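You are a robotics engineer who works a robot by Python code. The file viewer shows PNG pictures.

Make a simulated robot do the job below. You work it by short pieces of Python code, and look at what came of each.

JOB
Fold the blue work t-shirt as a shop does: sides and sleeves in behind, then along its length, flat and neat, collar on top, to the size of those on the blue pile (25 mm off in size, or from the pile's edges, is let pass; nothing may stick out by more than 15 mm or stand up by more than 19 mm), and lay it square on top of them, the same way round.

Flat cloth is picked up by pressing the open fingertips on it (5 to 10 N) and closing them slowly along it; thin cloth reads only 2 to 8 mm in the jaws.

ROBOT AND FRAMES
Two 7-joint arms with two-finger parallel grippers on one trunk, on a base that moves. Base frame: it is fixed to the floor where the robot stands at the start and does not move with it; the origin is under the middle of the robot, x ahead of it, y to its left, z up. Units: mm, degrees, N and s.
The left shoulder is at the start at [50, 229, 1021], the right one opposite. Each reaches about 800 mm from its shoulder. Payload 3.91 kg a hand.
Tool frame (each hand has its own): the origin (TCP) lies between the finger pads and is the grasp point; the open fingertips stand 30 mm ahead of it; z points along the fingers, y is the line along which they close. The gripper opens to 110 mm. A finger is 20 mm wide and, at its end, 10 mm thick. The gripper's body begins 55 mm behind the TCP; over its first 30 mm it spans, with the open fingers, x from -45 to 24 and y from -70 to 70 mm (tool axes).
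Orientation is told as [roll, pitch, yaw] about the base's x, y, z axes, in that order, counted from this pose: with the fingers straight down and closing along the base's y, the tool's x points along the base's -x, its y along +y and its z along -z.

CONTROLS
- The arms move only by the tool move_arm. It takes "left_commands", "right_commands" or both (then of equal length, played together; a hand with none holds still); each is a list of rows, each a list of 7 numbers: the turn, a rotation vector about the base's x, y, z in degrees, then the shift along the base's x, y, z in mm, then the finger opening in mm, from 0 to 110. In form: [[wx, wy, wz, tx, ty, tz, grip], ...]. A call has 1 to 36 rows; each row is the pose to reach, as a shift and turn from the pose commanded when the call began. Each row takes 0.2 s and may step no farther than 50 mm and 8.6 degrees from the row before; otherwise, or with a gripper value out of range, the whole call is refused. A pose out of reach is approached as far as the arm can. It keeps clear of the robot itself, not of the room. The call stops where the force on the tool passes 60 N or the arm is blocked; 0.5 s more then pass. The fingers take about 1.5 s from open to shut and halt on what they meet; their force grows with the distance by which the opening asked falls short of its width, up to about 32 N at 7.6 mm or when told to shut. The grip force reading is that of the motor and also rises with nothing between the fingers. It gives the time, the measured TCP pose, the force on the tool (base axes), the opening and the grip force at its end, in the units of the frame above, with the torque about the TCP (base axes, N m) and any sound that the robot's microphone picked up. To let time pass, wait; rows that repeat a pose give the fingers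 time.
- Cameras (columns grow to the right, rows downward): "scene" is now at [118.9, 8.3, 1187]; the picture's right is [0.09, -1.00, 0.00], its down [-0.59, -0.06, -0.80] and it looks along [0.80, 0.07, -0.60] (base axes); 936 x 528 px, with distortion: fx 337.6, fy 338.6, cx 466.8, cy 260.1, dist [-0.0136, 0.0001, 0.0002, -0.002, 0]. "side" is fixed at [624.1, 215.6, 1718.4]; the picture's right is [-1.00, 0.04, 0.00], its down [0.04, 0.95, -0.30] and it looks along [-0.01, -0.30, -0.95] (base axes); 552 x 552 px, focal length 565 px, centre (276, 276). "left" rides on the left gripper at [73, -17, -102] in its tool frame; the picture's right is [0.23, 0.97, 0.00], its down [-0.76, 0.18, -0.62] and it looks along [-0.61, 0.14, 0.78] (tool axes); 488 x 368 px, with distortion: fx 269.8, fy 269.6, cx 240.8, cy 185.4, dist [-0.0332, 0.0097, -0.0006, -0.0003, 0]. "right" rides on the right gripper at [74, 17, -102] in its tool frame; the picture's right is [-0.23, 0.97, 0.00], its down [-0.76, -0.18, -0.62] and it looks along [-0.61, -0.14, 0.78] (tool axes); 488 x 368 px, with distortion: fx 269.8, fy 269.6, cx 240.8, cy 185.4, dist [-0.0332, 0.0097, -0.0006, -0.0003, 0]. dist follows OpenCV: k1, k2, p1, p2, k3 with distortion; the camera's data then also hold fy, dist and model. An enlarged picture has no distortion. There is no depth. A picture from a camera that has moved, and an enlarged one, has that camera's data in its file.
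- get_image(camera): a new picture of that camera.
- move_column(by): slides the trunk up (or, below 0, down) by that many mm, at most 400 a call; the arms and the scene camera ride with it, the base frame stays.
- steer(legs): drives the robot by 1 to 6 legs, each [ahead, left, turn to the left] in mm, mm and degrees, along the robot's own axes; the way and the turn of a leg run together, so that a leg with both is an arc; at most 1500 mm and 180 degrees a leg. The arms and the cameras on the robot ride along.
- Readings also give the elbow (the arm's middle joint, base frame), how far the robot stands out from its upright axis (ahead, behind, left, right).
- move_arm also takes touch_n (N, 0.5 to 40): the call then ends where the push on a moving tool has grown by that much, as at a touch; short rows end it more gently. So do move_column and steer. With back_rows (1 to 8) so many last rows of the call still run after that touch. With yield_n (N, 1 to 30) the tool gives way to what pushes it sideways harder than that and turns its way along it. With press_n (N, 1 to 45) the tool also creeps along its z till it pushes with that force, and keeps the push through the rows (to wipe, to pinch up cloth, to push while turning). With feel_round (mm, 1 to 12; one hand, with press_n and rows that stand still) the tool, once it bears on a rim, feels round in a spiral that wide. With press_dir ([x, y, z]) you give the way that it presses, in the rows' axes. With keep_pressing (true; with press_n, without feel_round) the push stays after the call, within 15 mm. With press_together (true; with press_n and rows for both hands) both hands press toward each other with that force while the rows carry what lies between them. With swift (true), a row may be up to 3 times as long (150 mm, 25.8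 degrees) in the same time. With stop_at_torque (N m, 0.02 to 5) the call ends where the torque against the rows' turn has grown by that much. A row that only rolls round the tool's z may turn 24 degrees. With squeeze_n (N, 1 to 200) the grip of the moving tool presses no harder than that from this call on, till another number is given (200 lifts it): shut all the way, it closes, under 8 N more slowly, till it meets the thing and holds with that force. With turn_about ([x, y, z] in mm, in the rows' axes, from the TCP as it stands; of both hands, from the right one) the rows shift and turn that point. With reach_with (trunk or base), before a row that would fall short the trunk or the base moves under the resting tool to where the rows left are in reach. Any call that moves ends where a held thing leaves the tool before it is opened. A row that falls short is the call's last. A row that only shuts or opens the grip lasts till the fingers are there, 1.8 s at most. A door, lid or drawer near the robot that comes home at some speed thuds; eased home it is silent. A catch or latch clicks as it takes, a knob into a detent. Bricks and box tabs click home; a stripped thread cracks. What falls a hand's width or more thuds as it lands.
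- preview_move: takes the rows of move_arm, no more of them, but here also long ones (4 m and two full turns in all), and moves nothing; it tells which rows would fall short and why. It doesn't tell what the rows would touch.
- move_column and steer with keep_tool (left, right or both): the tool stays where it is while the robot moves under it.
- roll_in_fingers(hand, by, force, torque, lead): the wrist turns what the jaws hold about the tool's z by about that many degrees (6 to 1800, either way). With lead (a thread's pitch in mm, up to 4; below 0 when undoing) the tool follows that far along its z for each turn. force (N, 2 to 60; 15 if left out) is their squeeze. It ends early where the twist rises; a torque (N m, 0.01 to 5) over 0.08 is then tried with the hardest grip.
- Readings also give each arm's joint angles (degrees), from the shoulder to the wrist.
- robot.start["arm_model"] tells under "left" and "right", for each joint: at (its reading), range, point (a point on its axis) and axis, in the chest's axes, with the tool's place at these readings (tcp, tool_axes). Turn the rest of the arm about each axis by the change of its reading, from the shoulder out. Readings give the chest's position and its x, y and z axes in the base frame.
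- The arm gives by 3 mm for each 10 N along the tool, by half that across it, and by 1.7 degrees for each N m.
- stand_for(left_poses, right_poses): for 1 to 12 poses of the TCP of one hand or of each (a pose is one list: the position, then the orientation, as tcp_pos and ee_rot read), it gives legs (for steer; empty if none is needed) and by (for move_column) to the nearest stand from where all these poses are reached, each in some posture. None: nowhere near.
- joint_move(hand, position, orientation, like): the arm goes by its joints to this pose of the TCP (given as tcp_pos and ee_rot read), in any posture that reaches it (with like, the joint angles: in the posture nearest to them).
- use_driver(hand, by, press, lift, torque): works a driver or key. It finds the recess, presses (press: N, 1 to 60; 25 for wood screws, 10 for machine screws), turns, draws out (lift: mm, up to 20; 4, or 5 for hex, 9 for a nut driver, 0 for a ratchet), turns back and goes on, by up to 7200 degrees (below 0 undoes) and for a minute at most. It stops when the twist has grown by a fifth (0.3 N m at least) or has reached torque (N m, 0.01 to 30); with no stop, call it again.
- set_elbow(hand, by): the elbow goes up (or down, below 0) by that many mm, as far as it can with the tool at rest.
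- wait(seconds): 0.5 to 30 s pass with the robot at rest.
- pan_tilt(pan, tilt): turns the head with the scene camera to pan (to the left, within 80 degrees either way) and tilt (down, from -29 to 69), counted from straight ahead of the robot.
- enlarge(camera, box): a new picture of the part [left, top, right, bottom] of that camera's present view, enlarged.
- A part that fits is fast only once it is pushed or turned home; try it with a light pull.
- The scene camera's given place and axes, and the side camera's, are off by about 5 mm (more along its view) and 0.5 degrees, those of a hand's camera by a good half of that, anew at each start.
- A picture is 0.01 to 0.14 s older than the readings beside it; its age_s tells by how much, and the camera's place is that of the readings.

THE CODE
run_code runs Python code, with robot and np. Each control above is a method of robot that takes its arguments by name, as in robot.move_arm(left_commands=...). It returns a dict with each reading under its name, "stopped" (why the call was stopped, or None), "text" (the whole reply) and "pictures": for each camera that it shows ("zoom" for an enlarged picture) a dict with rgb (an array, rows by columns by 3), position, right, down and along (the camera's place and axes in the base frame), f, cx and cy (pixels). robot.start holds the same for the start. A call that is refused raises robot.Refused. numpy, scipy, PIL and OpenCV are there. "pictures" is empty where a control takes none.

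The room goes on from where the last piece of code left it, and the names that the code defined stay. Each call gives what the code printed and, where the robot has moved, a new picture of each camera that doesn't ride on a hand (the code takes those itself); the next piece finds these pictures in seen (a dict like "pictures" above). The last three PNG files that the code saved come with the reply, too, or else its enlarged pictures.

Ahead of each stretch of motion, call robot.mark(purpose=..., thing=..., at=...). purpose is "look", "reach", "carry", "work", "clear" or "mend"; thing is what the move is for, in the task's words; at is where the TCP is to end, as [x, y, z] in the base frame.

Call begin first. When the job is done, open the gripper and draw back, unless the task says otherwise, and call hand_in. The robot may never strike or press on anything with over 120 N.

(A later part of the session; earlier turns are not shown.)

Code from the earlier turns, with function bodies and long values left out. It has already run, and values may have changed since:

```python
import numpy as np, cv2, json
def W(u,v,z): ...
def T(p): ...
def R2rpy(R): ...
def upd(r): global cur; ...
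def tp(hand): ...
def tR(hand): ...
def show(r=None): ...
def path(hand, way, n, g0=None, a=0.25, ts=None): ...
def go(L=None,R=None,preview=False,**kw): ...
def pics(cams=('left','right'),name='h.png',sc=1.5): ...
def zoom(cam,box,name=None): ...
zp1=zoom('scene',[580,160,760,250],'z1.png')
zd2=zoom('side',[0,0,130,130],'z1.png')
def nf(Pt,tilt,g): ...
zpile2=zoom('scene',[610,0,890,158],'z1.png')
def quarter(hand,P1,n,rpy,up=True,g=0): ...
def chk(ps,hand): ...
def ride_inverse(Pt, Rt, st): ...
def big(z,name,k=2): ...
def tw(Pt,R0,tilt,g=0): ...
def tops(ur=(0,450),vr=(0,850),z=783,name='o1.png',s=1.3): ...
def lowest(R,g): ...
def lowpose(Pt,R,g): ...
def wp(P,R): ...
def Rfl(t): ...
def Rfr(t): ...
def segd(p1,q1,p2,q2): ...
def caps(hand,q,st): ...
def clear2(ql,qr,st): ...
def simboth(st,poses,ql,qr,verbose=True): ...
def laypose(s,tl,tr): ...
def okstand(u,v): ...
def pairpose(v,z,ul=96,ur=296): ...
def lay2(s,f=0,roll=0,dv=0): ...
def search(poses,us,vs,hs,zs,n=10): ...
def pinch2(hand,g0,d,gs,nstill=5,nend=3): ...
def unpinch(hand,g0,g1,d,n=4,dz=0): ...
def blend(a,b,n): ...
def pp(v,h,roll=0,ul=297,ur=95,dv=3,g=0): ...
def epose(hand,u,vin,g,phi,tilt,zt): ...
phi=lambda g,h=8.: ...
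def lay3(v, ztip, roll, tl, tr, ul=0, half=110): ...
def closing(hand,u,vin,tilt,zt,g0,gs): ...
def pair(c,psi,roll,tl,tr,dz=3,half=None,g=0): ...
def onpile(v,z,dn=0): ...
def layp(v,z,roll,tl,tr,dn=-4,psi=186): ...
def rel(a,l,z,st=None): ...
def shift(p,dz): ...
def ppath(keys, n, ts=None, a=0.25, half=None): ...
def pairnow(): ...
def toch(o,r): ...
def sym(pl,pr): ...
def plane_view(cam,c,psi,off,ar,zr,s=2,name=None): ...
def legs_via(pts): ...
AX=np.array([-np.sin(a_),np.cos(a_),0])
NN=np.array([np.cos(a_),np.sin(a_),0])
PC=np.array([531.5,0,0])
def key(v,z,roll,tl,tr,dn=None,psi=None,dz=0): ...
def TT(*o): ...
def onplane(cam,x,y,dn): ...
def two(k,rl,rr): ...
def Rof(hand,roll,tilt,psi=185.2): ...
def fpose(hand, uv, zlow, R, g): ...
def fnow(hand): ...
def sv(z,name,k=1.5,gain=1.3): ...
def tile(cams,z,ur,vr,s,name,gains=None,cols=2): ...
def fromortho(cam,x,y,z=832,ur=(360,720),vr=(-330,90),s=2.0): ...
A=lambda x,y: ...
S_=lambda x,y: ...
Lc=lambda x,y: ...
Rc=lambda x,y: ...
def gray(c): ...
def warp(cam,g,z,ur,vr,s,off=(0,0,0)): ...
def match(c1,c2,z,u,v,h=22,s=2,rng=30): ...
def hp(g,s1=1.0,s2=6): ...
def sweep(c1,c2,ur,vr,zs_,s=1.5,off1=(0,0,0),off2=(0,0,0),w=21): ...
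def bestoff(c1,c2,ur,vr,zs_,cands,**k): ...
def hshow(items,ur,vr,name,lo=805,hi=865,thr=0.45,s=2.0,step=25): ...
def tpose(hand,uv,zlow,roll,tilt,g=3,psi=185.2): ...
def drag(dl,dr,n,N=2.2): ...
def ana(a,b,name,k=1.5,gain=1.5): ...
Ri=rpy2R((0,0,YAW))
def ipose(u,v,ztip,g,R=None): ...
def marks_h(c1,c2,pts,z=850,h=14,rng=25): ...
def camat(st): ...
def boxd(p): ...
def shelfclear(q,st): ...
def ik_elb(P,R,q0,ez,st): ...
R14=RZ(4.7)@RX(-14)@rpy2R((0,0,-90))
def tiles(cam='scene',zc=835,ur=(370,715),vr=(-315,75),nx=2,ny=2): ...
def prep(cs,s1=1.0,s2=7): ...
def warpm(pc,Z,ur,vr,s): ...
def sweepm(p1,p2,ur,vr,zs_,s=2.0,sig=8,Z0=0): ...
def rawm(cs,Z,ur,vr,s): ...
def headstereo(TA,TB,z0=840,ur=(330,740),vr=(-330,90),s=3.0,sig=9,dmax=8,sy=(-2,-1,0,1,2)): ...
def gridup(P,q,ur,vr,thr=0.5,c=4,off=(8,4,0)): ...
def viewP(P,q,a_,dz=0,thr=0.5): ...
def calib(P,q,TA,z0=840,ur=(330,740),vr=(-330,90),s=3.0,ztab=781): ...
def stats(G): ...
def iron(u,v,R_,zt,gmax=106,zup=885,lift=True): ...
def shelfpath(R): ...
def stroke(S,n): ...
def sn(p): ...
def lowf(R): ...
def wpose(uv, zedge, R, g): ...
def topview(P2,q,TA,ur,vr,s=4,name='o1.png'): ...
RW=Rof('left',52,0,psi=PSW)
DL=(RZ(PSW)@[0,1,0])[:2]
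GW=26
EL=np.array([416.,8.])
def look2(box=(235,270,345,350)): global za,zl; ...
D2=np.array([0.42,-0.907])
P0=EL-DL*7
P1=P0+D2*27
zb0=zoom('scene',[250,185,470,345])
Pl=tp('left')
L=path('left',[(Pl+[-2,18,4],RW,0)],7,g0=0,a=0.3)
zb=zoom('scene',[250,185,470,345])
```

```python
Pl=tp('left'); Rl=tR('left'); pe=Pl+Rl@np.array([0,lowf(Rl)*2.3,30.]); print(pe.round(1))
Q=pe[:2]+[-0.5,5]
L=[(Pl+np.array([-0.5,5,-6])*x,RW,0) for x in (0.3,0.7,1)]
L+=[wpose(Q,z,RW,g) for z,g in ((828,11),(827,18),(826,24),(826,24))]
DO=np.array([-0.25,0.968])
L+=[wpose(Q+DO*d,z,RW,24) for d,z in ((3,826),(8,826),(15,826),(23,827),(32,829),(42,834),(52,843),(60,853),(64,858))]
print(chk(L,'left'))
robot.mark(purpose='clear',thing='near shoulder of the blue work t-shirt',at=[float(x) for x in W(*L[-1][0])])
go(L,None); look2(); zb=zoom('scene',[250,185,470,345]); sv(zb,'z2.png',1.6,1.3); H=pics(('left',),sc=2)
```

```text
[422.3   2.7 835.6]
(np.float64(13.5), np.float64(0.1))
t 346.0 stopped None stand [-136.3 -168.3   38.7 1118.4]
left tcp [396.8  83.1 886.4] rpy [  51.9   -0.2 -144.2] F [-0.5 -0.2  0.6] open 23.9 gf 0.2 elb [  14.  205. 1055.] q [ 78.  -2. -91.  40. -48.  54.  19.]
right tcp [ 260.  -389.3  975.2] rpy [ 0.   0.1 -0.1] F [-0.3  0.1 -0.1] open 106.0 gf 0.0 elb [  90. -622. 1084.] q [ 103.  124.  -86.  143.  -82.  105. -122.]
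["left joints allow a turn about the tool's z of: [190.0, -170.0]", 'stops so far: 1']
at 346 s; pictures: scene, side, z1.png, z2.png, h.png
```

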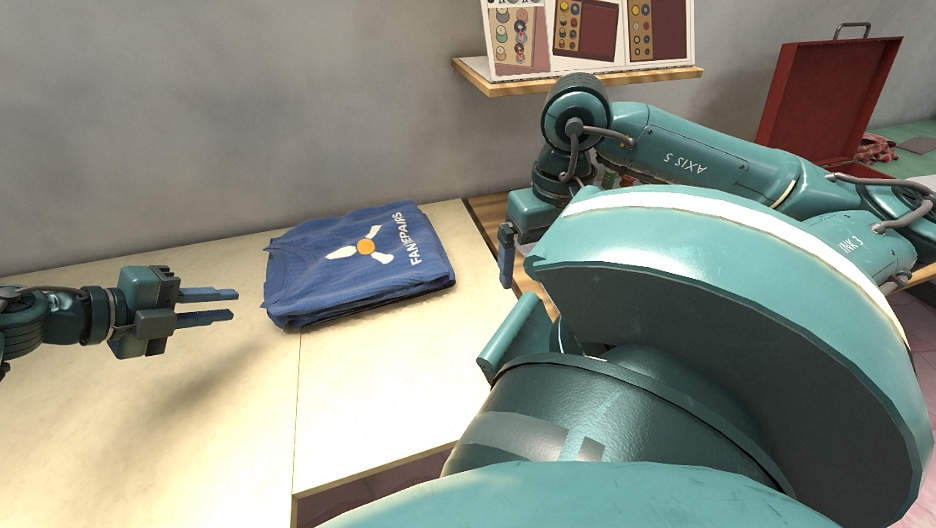

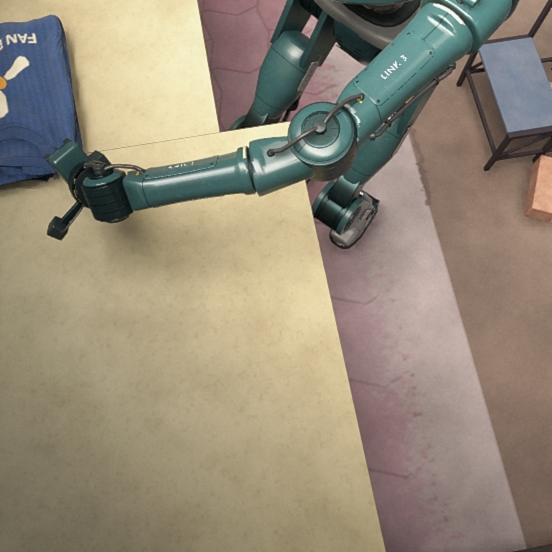

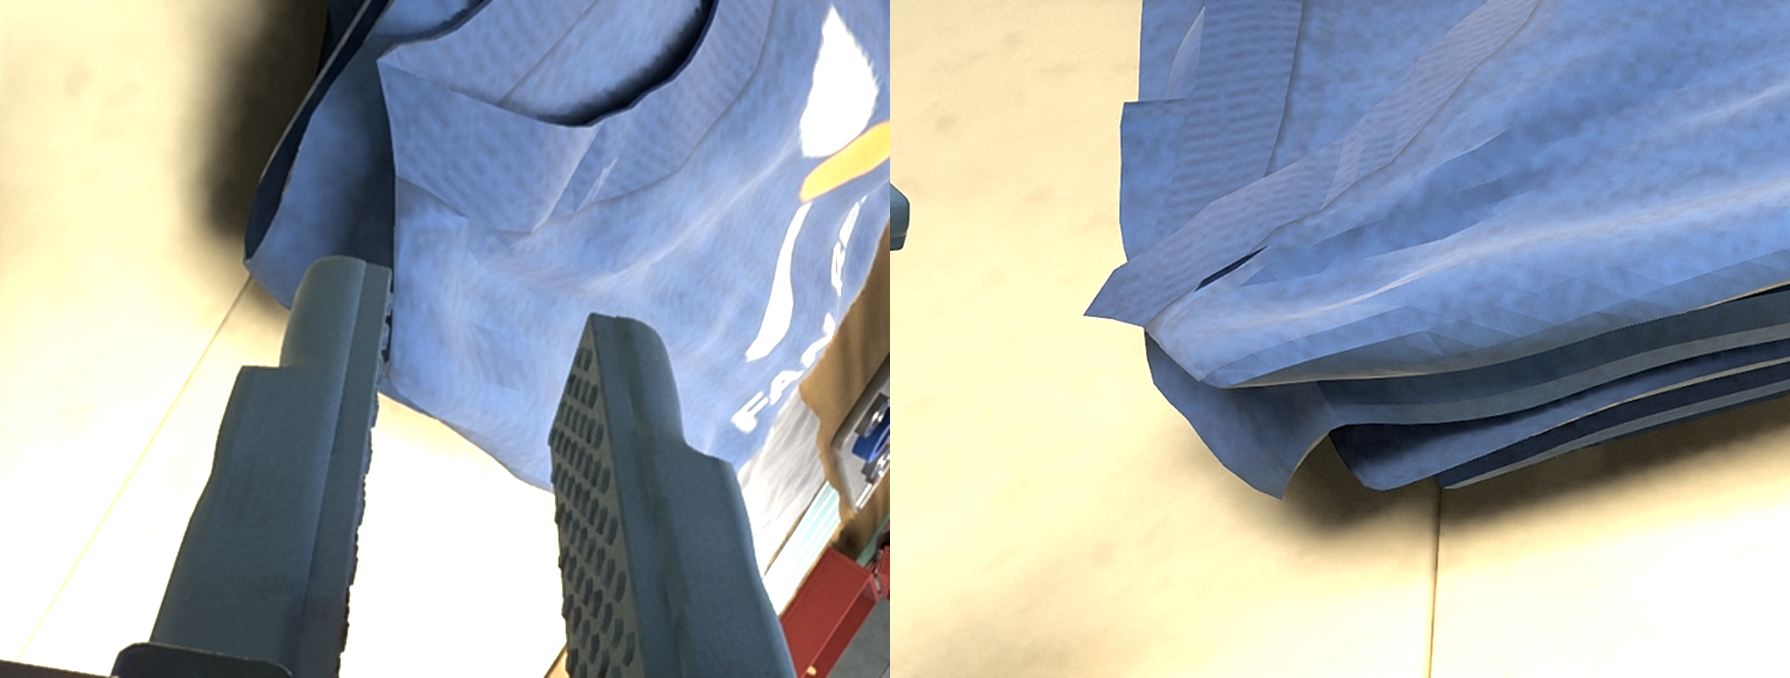

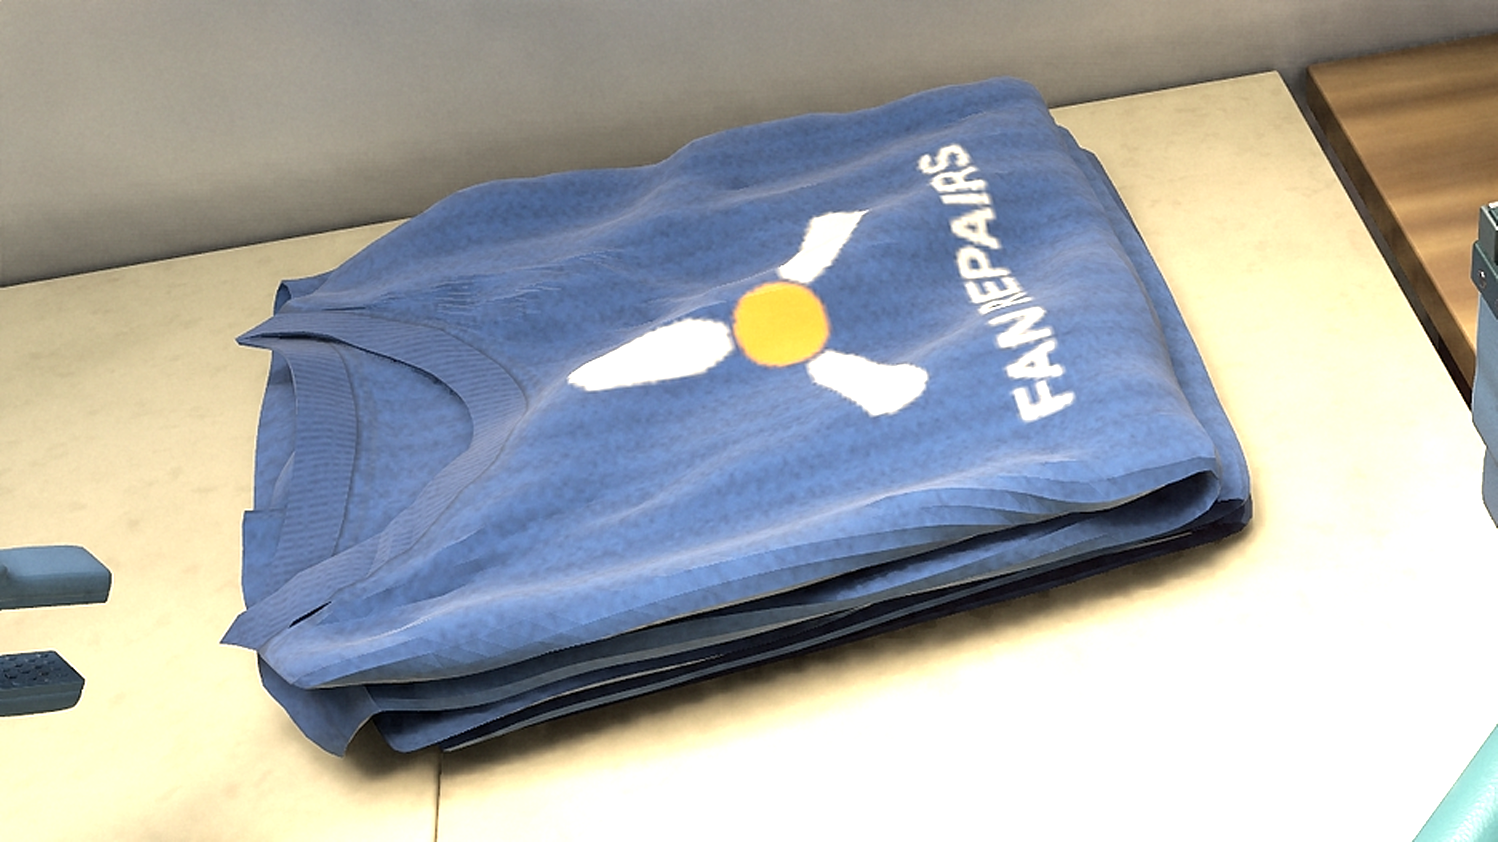

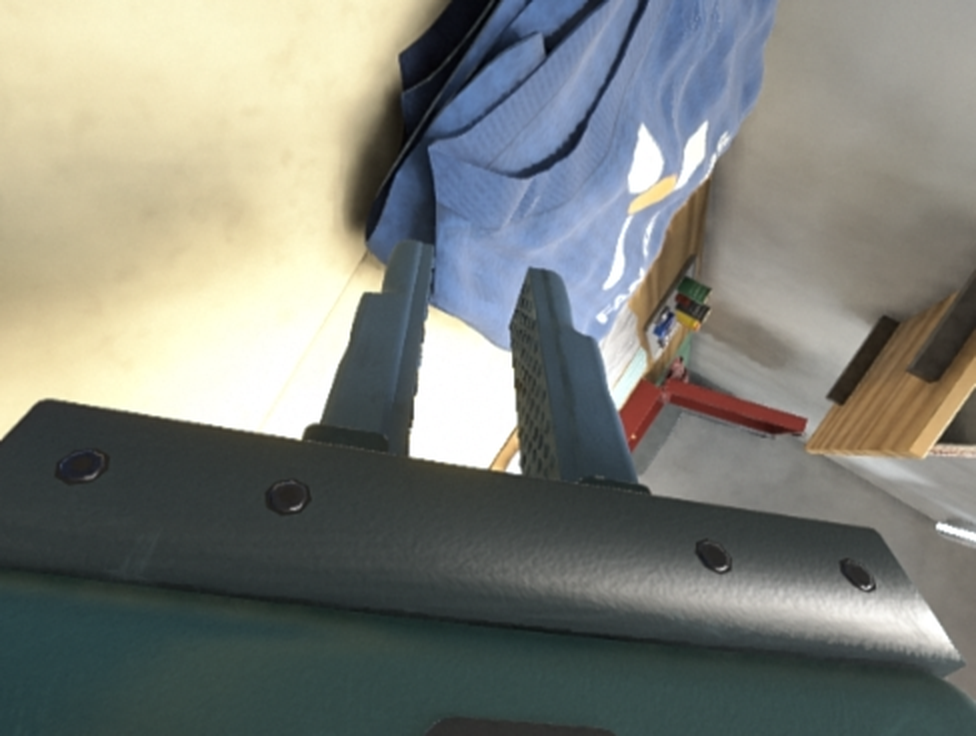

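```python
k=1.0
TB=tiles()
robot.mark(purpose='look',thing='top of the folded blue work t-shirt (check outline and flatness)',at=[float(x) for x in W(*tp('left'))])
upd(robot.pan_tilt(pan=-18,tilt=42)); TA=tiles()
P,q,a_=headstereo(TA,TB,sy=(-9,-8,-7,-6,-5,-4),dmax=10)
P2=calib(P,q,TA); G=gridup(P2,q,(350,714),(-330,90),0.5); stats(G)
hshow([('head stereo',G)],(350,714),(-330,90),'o2.png',lo=805,hi=865,thr=0.5,s=2.6,step=20)
topview(P2,q,TA,(370,710),(-320,90),3.2,'o1.png')
za=zoom('scene',[455,190,675,340]); sv(za,'z1.png',1.6,1.3)
```

```text
{-9: 0.63, -8: 0.693, -7: 0.744, -6: 0.768, -5: 0.756, -4: 0.712}
calib [ 0.0338  0.0006 -0.0114] 28870
top z percentiles 5/25/50/75/95/99 [830.1 834.9 838.6 842.1 846.5 850.8]
at 347 s; pictures: scene, side, o2.png, o1.png, z1.png
```

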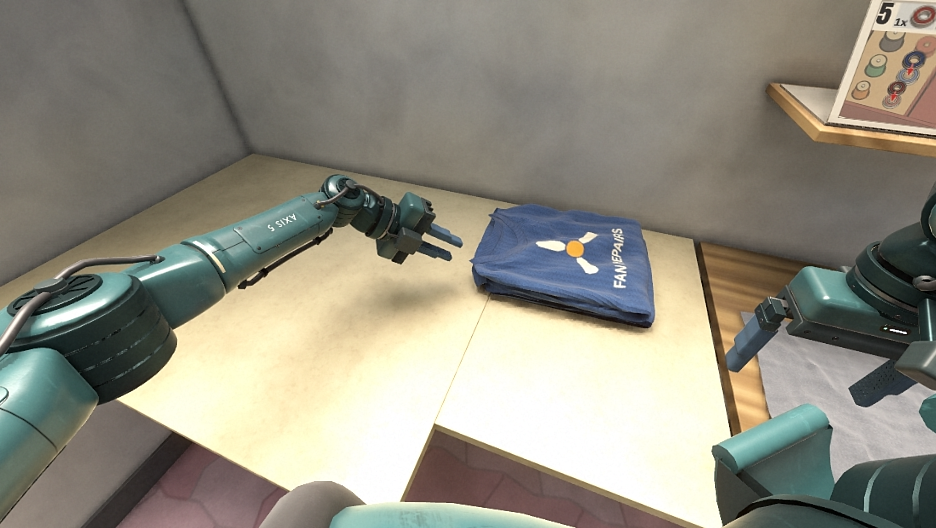

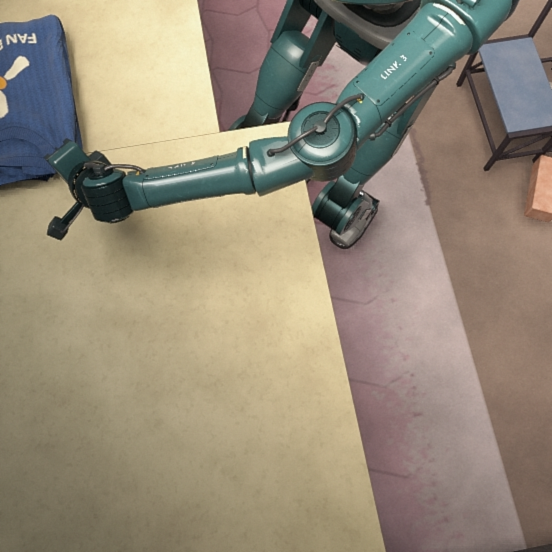

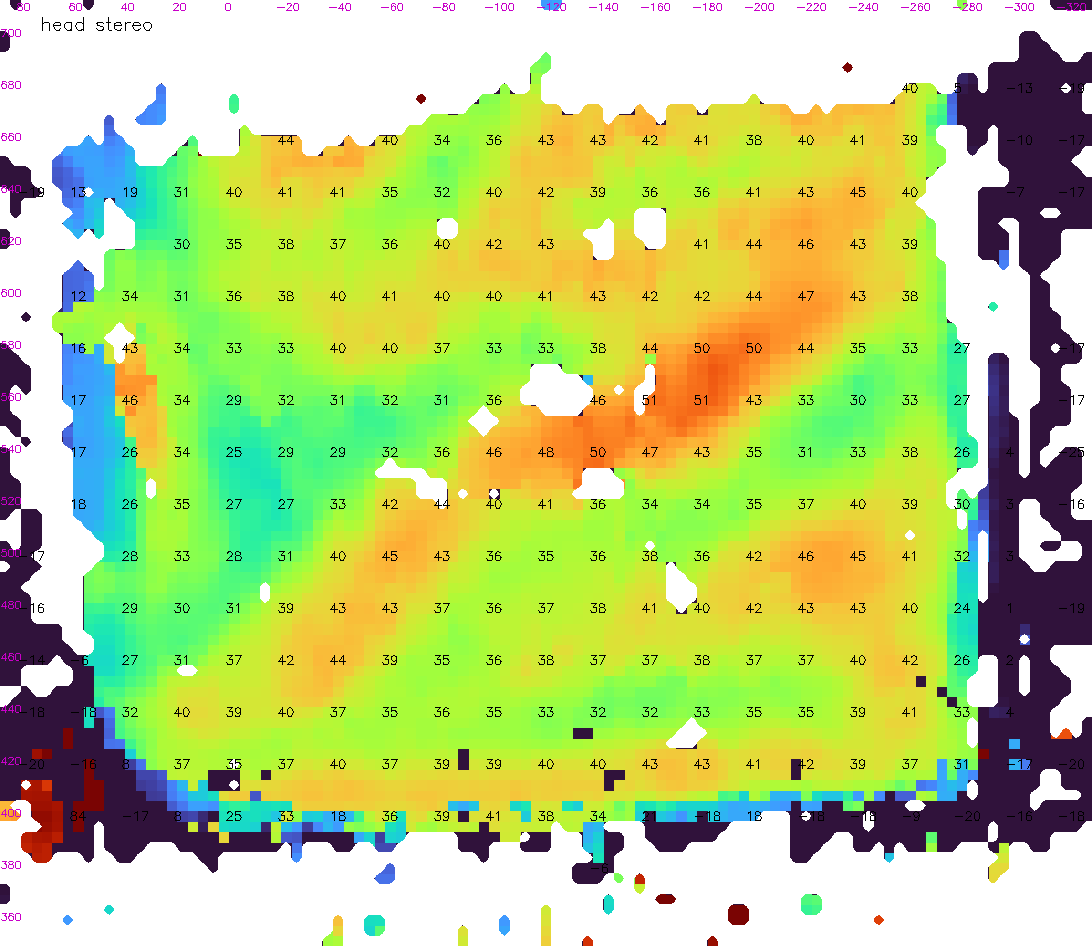

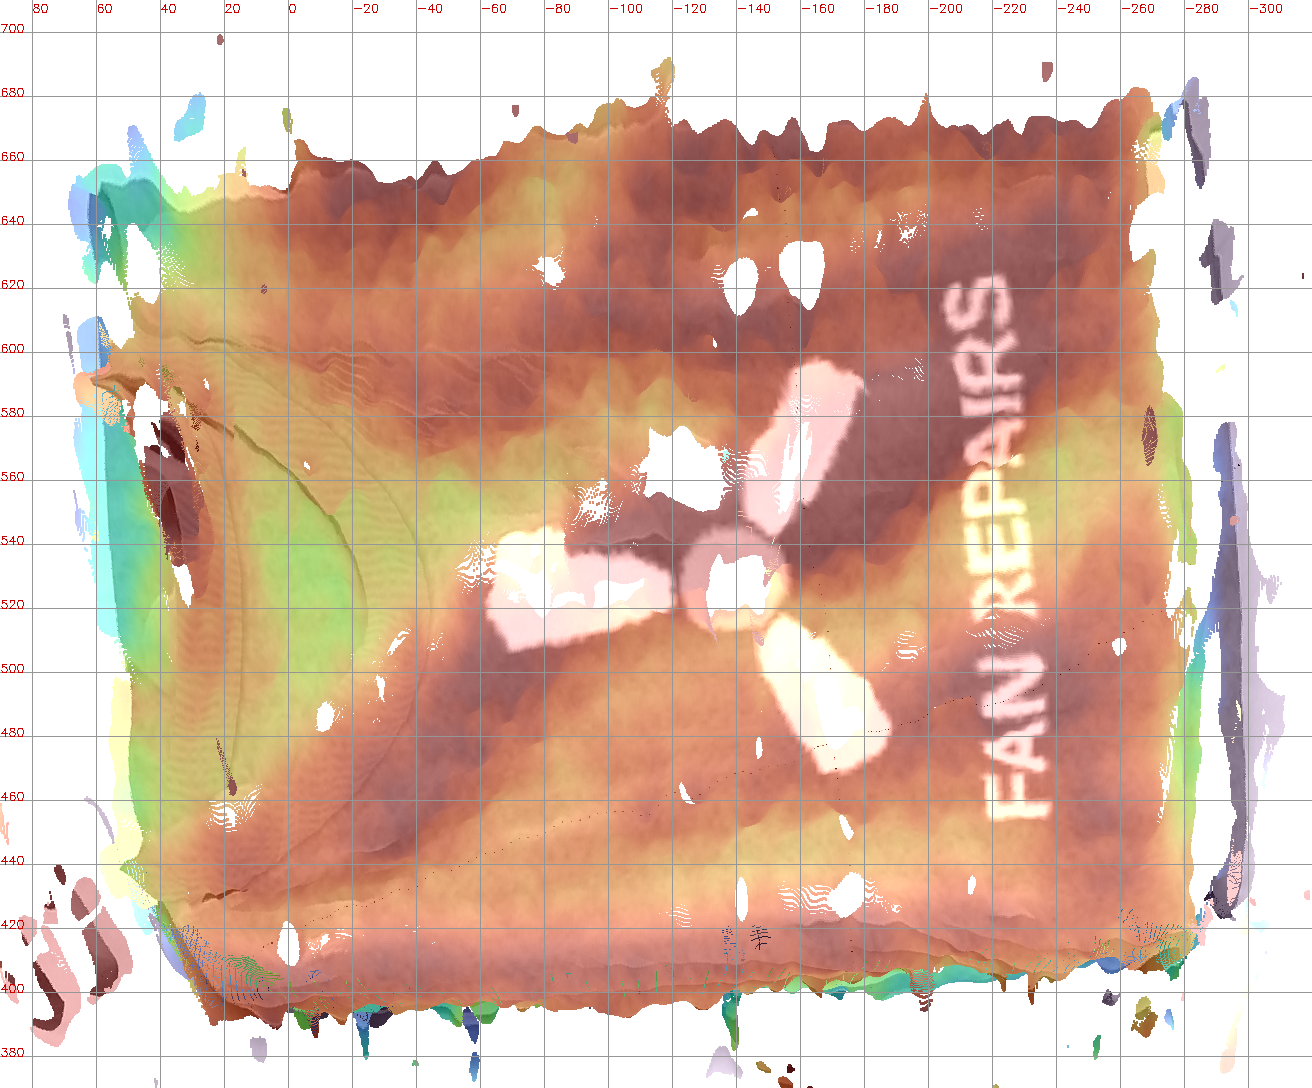

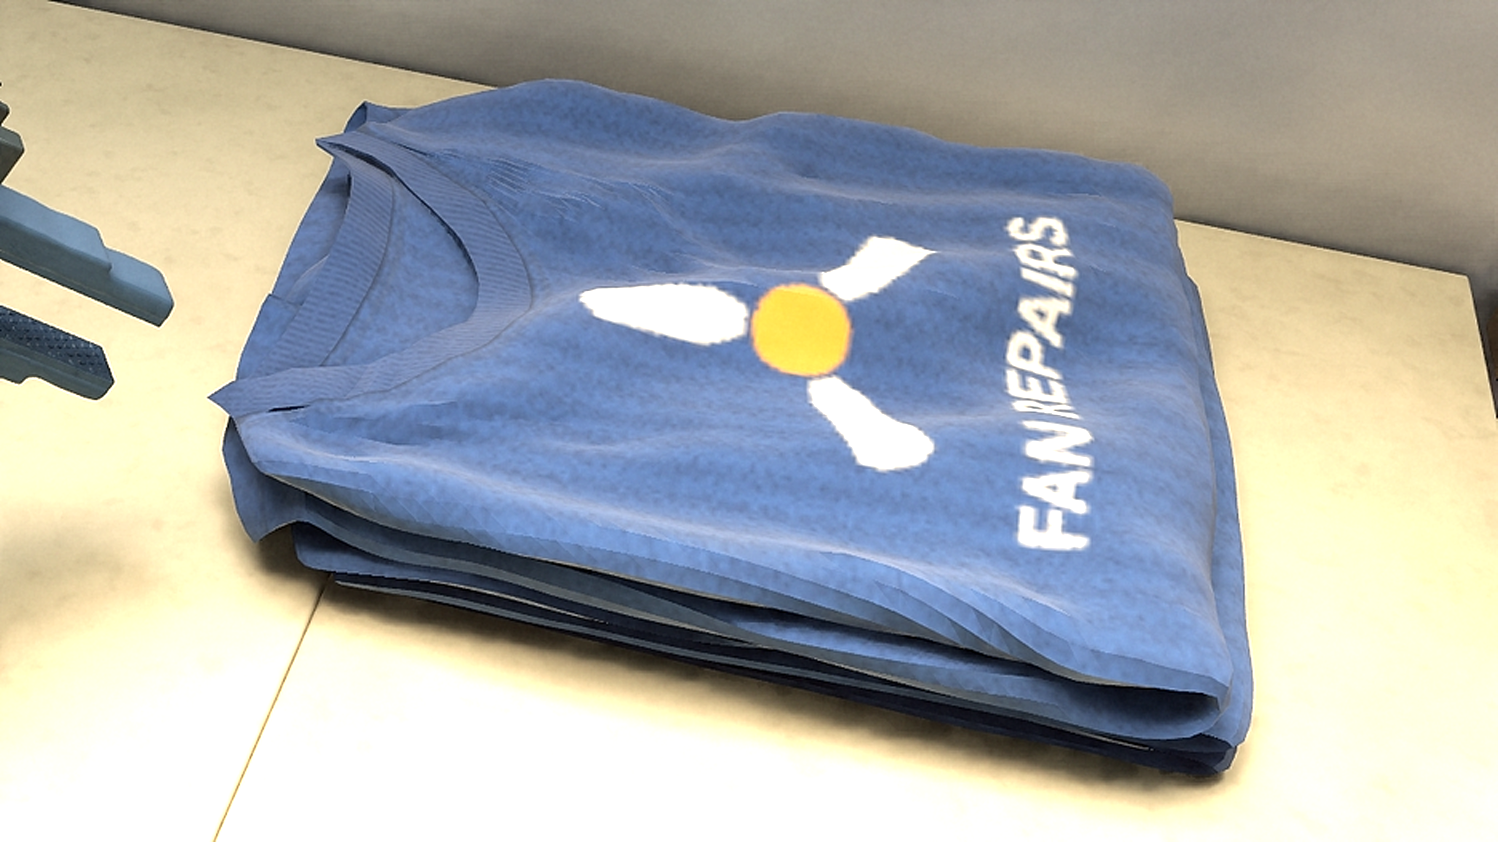

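```python
r1=robot.get_image(camera="scene"); r2=robot.get_image(camera="side"); r3=robot.get_image(camera="left")
from PIL import Image
Image.fromarray(r1['pictures']['scene']['rgb']).save('a1.png')
Image.fromarray(r2['pictures']['side']['rgb']).save('a2.png')
Image.fromarray(r3['pictures']['left']['rgb']).save('a3.png')
print(r1['text'])
```

```text
taken
at 347 s; pictures: a1.png, a2.png, a3.png
```

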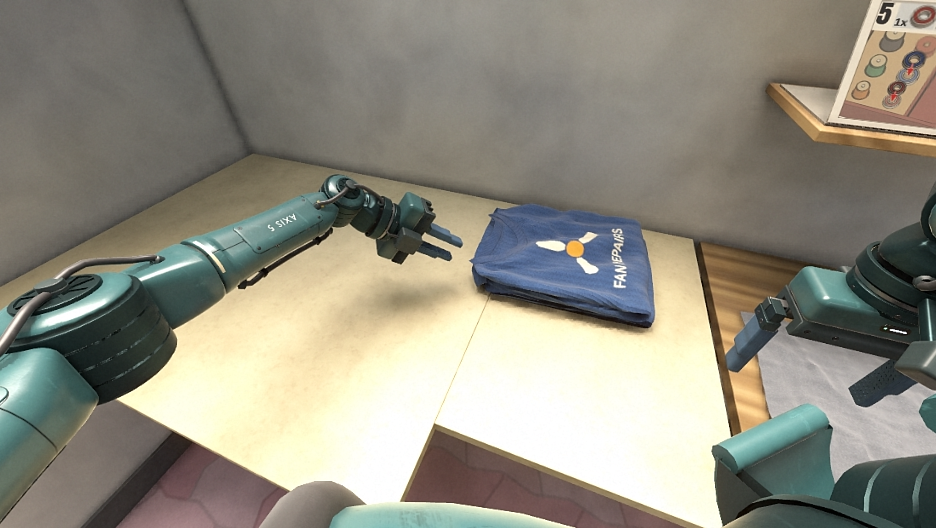

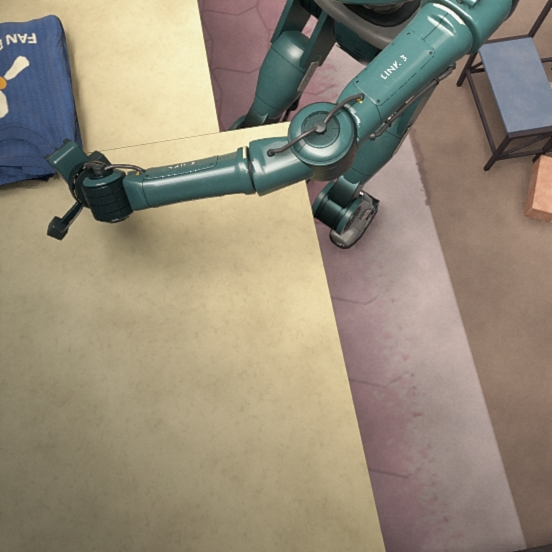

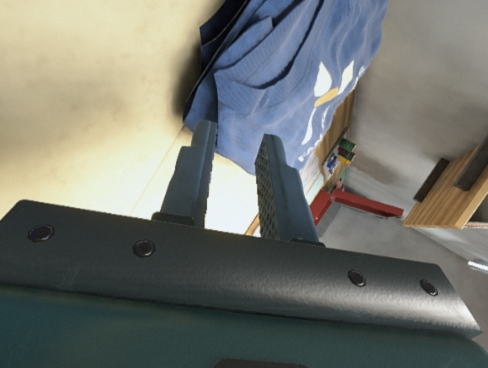

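```python
z=zoom('scene',[455,180,675,340]); sv(z,'a1.png',1.4,1.25)
z=zoom('scene',[460,190,560,300]); sv(z,'a2.png',1.4,1.4)
z=zoom('left',[170,0,390,170]); sv(z,'a3.png',1.8,1.2)
print(z['rgb'].shape)
```

```text
(372, 488, 3)
at 347 s; pictures: a1.png, a2.png, a3.png
```

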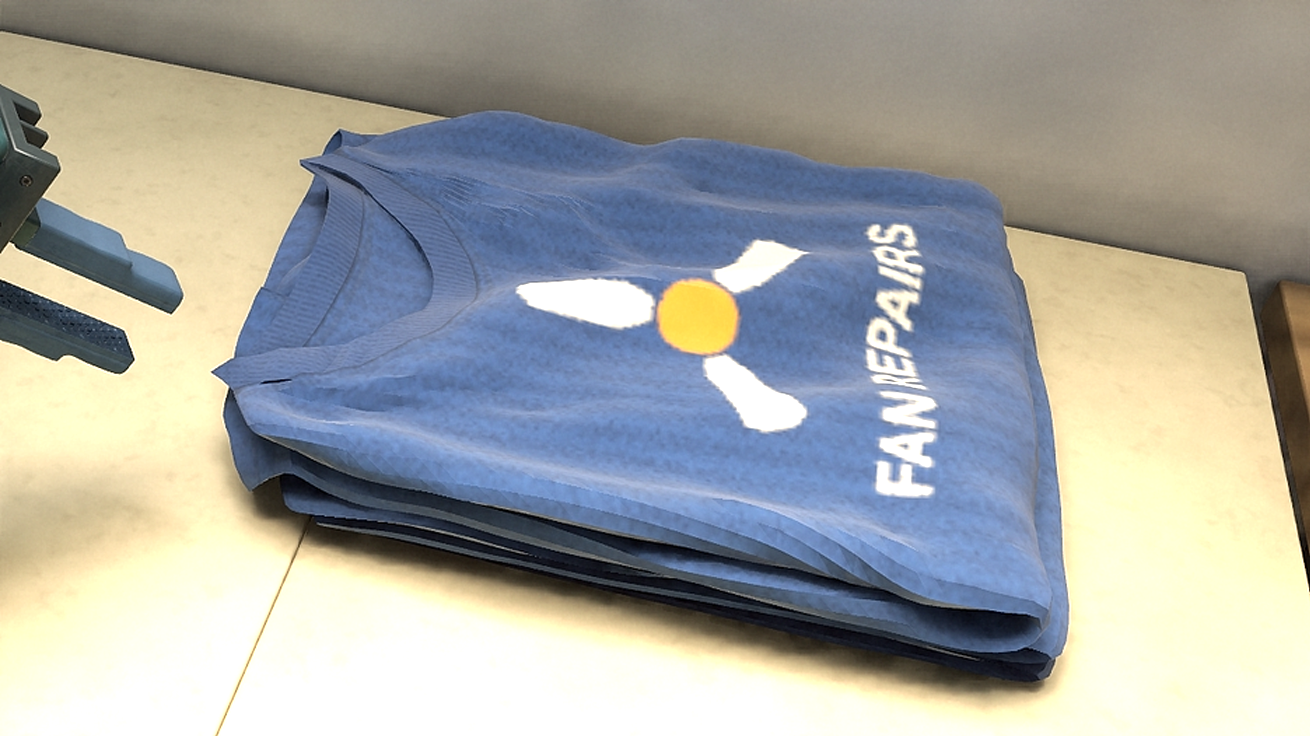

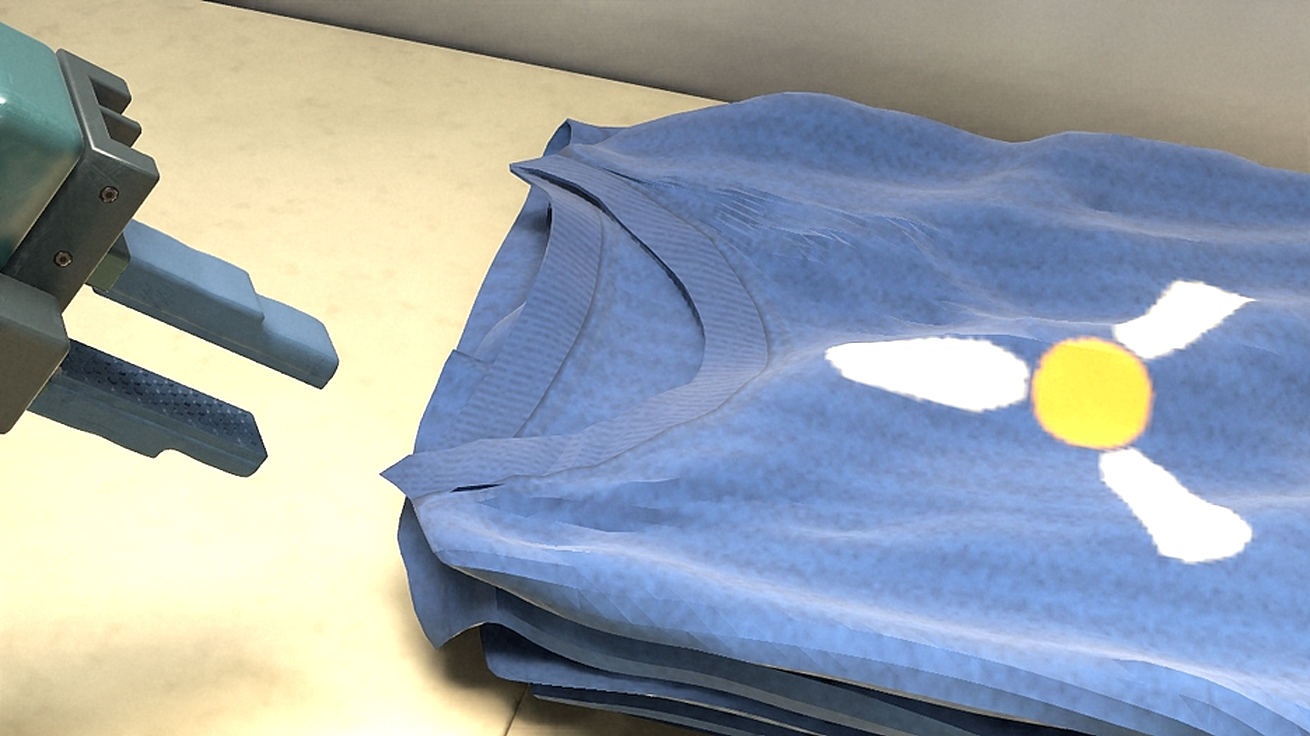

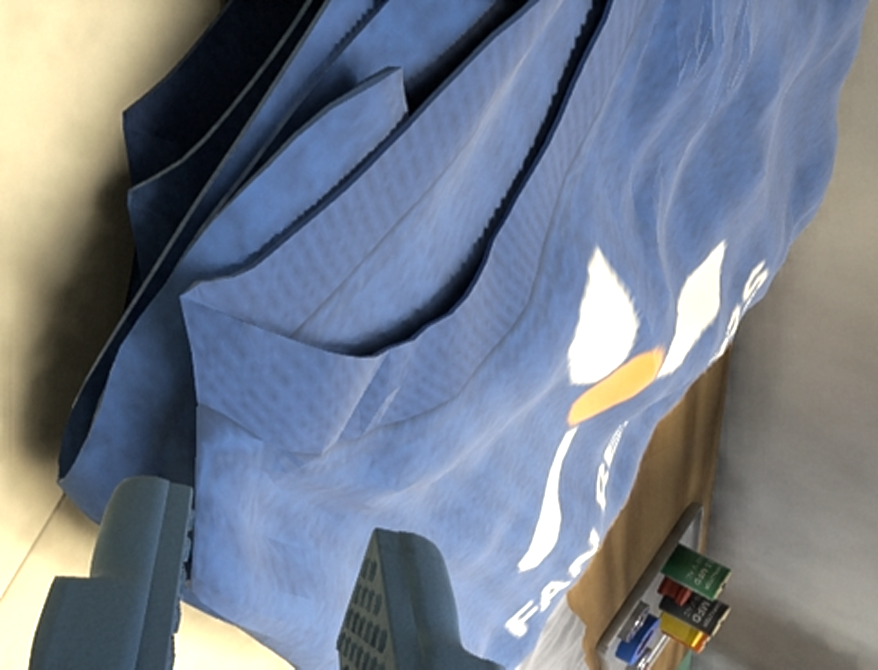

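```python
stats(G)
hshow([('now',G)],(350,714),(-330,90),'a1.png',lo=815,hi=858,s=2.6,step=20)
Z,C=G; U,V=np.meshgrid(714-2-4*np.arange(Z.shape[0]),90-2-4*np.arange(Z.shape[1]),indexing='ij')
m=(C>0)&(Z>846)
print(m.sum()); 
for u,v,z_ in sorted(zip(U[m],V[m],Z[m]),key=lambda t:-t[2])[:40]: print(u,v,round(float(z_),1),end=' | ')
print(); print(R2rpy(Ri) if 'R2rpy' in globals() else Ri, R2rpy(R14) if 'R2rpy' in globals() else R14)
show()
```

```text
top z percentiles 5/25/50/75/95/99 [830.1 834.9 838.6 842.1 846.5 850.8]
367
412 56 890.6 | 412 52 890.4 | 416 56 889.8 | 420 56 889.3 | 408 52 888.9 | 400 60 888.2 | 396 60 886.6 | 408 56 885.2 | 404 60 884.7 | 404 56 884.4 | 404 52 884.4 | 428 64 883.9 | 432 64 883.3 | 676 -72 879.9 | 688 -236 872.6 | 364 -196 868.6 | 360 -196 868.3 | 364 -192 868.1 | 360 -192 867.9 | 424 -288 867.6 | 424 72 866.5 | 368 -168 865.9 | 368 -164 865.7 | 400 76 863.6 | 400 72 863.5 | 396 72 863.0 | 352 -184 862.9 | 404 76 862.6 | 404 72 862.6 | 424 76 862.5 | 400 68 862.4 | 408 72 862.1 | 408 76 862.1 | 396 68 861.9 | 392 72 861.8 | 404 68 861.8 | 408 80 861.7 | 412 76 861.7 | 392 76 861.5 | 388 76 860.6 | 
[  0.    0.  -85.3] [  0.  -14.  -85.3]
t 347.4 stopped None stand [-136.3 -168.3   38.7 1118.4]
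left tcp [396.7  83.2 886.3] rpy [  51.9   -0.2 -144.2] F [-0.6 -0.   0.3] open 23.9 gf 0.0 elb [  14.  205. 1055.] q [ 78.  -2. -91.  40. -48.  54.  19.]
right tcp [ 260.  -389.3  975.2] rpy [ 0.   0.1 -0.1] F [-0.2  0.2  0. ] open 106.0 gf 0.1 elb [  90. -622. 1084.] q [ 103.  124.  -86.  143.  -82.  105. -122.]
at 347 s; pictures: a1.png
```

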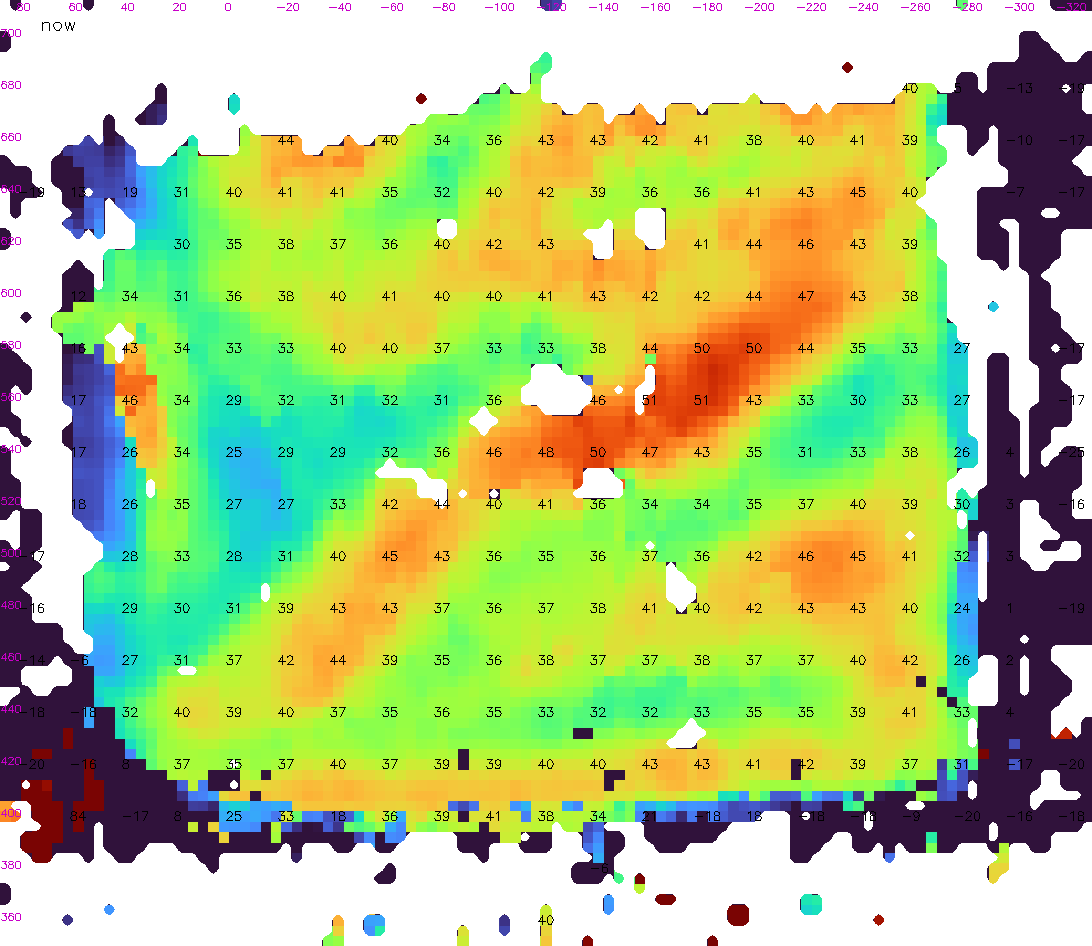

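```python
topview(P2,q,TA,(380,700),(-60,90),s=3,name='a1.png')
cams=[(k,v) for k,v in globals().items() if isinstance(v,dict) and 'rgb' in v and 'position' in v]
print([(k,v['rgb'].shape,np.round(T(np.array(v['position']))).tolist(),round(v['f'])) for k,v in cams])
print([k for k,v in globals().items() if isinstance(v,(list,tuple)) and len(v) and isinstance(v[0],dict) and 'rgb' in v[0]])
print(AX,NN,PC)
```

```text
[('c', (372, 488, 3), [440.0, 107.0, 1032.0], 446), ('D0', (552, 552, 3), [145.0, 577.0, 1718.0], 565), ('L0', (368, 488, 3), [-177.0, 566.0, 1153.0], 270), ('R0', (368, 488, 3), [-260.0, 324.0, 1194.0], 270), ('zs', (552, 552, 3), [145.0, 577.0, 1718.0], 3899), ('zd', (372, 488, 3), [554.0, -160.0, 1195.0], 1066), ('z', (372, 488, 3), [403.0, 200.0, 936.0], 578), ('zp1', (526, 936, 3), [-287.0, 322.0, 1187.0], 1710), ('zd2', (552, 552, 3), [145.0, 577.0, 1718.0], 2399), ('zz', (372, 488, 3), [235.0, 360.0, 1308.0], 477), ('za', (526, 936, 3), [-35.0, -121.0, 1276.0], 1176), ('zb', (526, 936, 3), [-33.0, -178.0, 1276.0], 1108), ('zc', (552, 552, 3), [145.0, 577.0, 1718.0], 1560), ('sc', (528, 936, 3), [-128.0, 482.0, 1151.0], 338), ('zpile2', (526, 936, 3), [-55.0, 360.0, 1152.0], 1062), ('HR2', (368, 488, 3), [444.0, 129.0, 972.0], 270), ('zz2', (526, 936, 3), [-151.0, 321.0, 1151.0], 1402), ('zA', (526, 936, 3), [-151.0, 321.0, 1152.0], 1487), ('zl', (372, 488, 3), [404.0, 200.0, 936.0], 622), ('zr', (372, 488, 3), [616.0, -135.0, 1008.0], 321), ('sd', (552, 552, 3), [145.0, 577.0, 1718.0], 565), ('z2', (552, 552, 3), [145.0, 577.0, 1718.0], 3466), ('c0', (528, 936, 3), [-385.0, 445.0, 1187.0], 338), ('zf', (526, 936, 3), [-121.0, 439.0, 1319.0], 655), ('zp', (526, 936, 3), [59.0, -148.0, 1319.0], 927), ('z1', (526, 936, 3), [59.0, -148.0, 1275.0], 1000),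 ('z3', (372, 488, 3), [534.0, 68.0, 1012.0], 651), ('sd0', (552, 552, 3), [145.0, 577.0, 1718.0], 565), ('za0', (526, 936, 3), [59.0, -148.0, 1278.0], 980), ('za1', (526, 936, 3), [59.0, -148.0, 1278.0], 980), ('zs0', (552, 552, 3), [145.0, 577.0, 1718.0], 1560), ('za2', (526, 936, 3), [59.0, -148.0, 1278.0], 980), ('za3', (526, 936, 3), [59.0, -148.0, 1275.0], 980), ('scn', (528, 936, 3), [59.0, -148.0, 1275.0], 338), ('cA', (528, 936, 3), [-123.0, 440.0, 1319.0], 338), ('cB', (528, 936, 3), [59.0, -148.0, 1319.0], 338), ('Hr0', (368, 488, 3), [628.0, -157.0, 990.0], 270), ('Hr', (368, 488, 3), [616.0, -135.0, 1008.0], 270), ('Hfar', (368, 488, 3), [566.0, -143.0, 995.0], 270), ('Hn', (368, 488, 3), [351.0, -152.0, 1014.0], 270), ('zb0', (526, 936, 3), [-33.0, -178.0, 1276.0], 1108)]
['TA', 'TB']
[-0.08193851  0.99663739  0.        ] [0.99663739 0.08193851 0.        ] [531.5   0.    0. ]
at 347 s; pictures: a1.png
```

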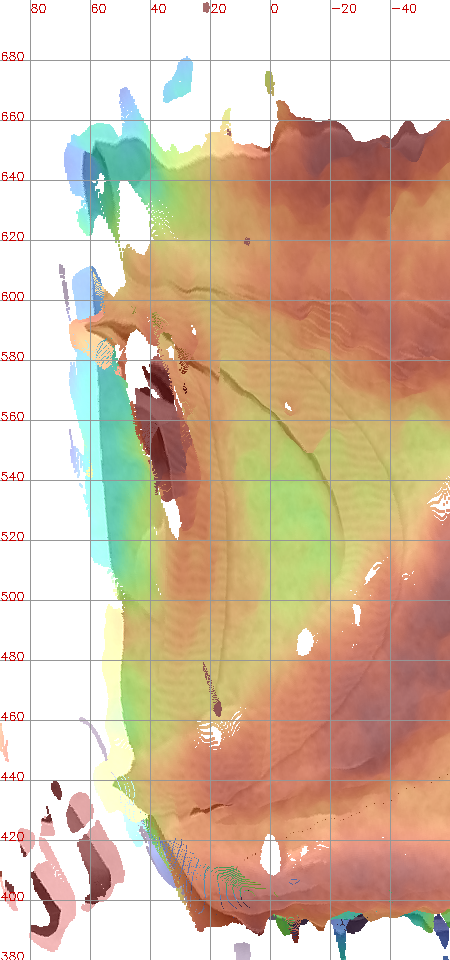

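```python
sv(zpile2,'a1.png',1.3,1.4); sv(zp1,'a2.png',1.3,1.4); sv(zd2,'a3.png',1.5,1.4)
```

```text
at 347 s; pictures: a1.png, a2.png, a3.png
```

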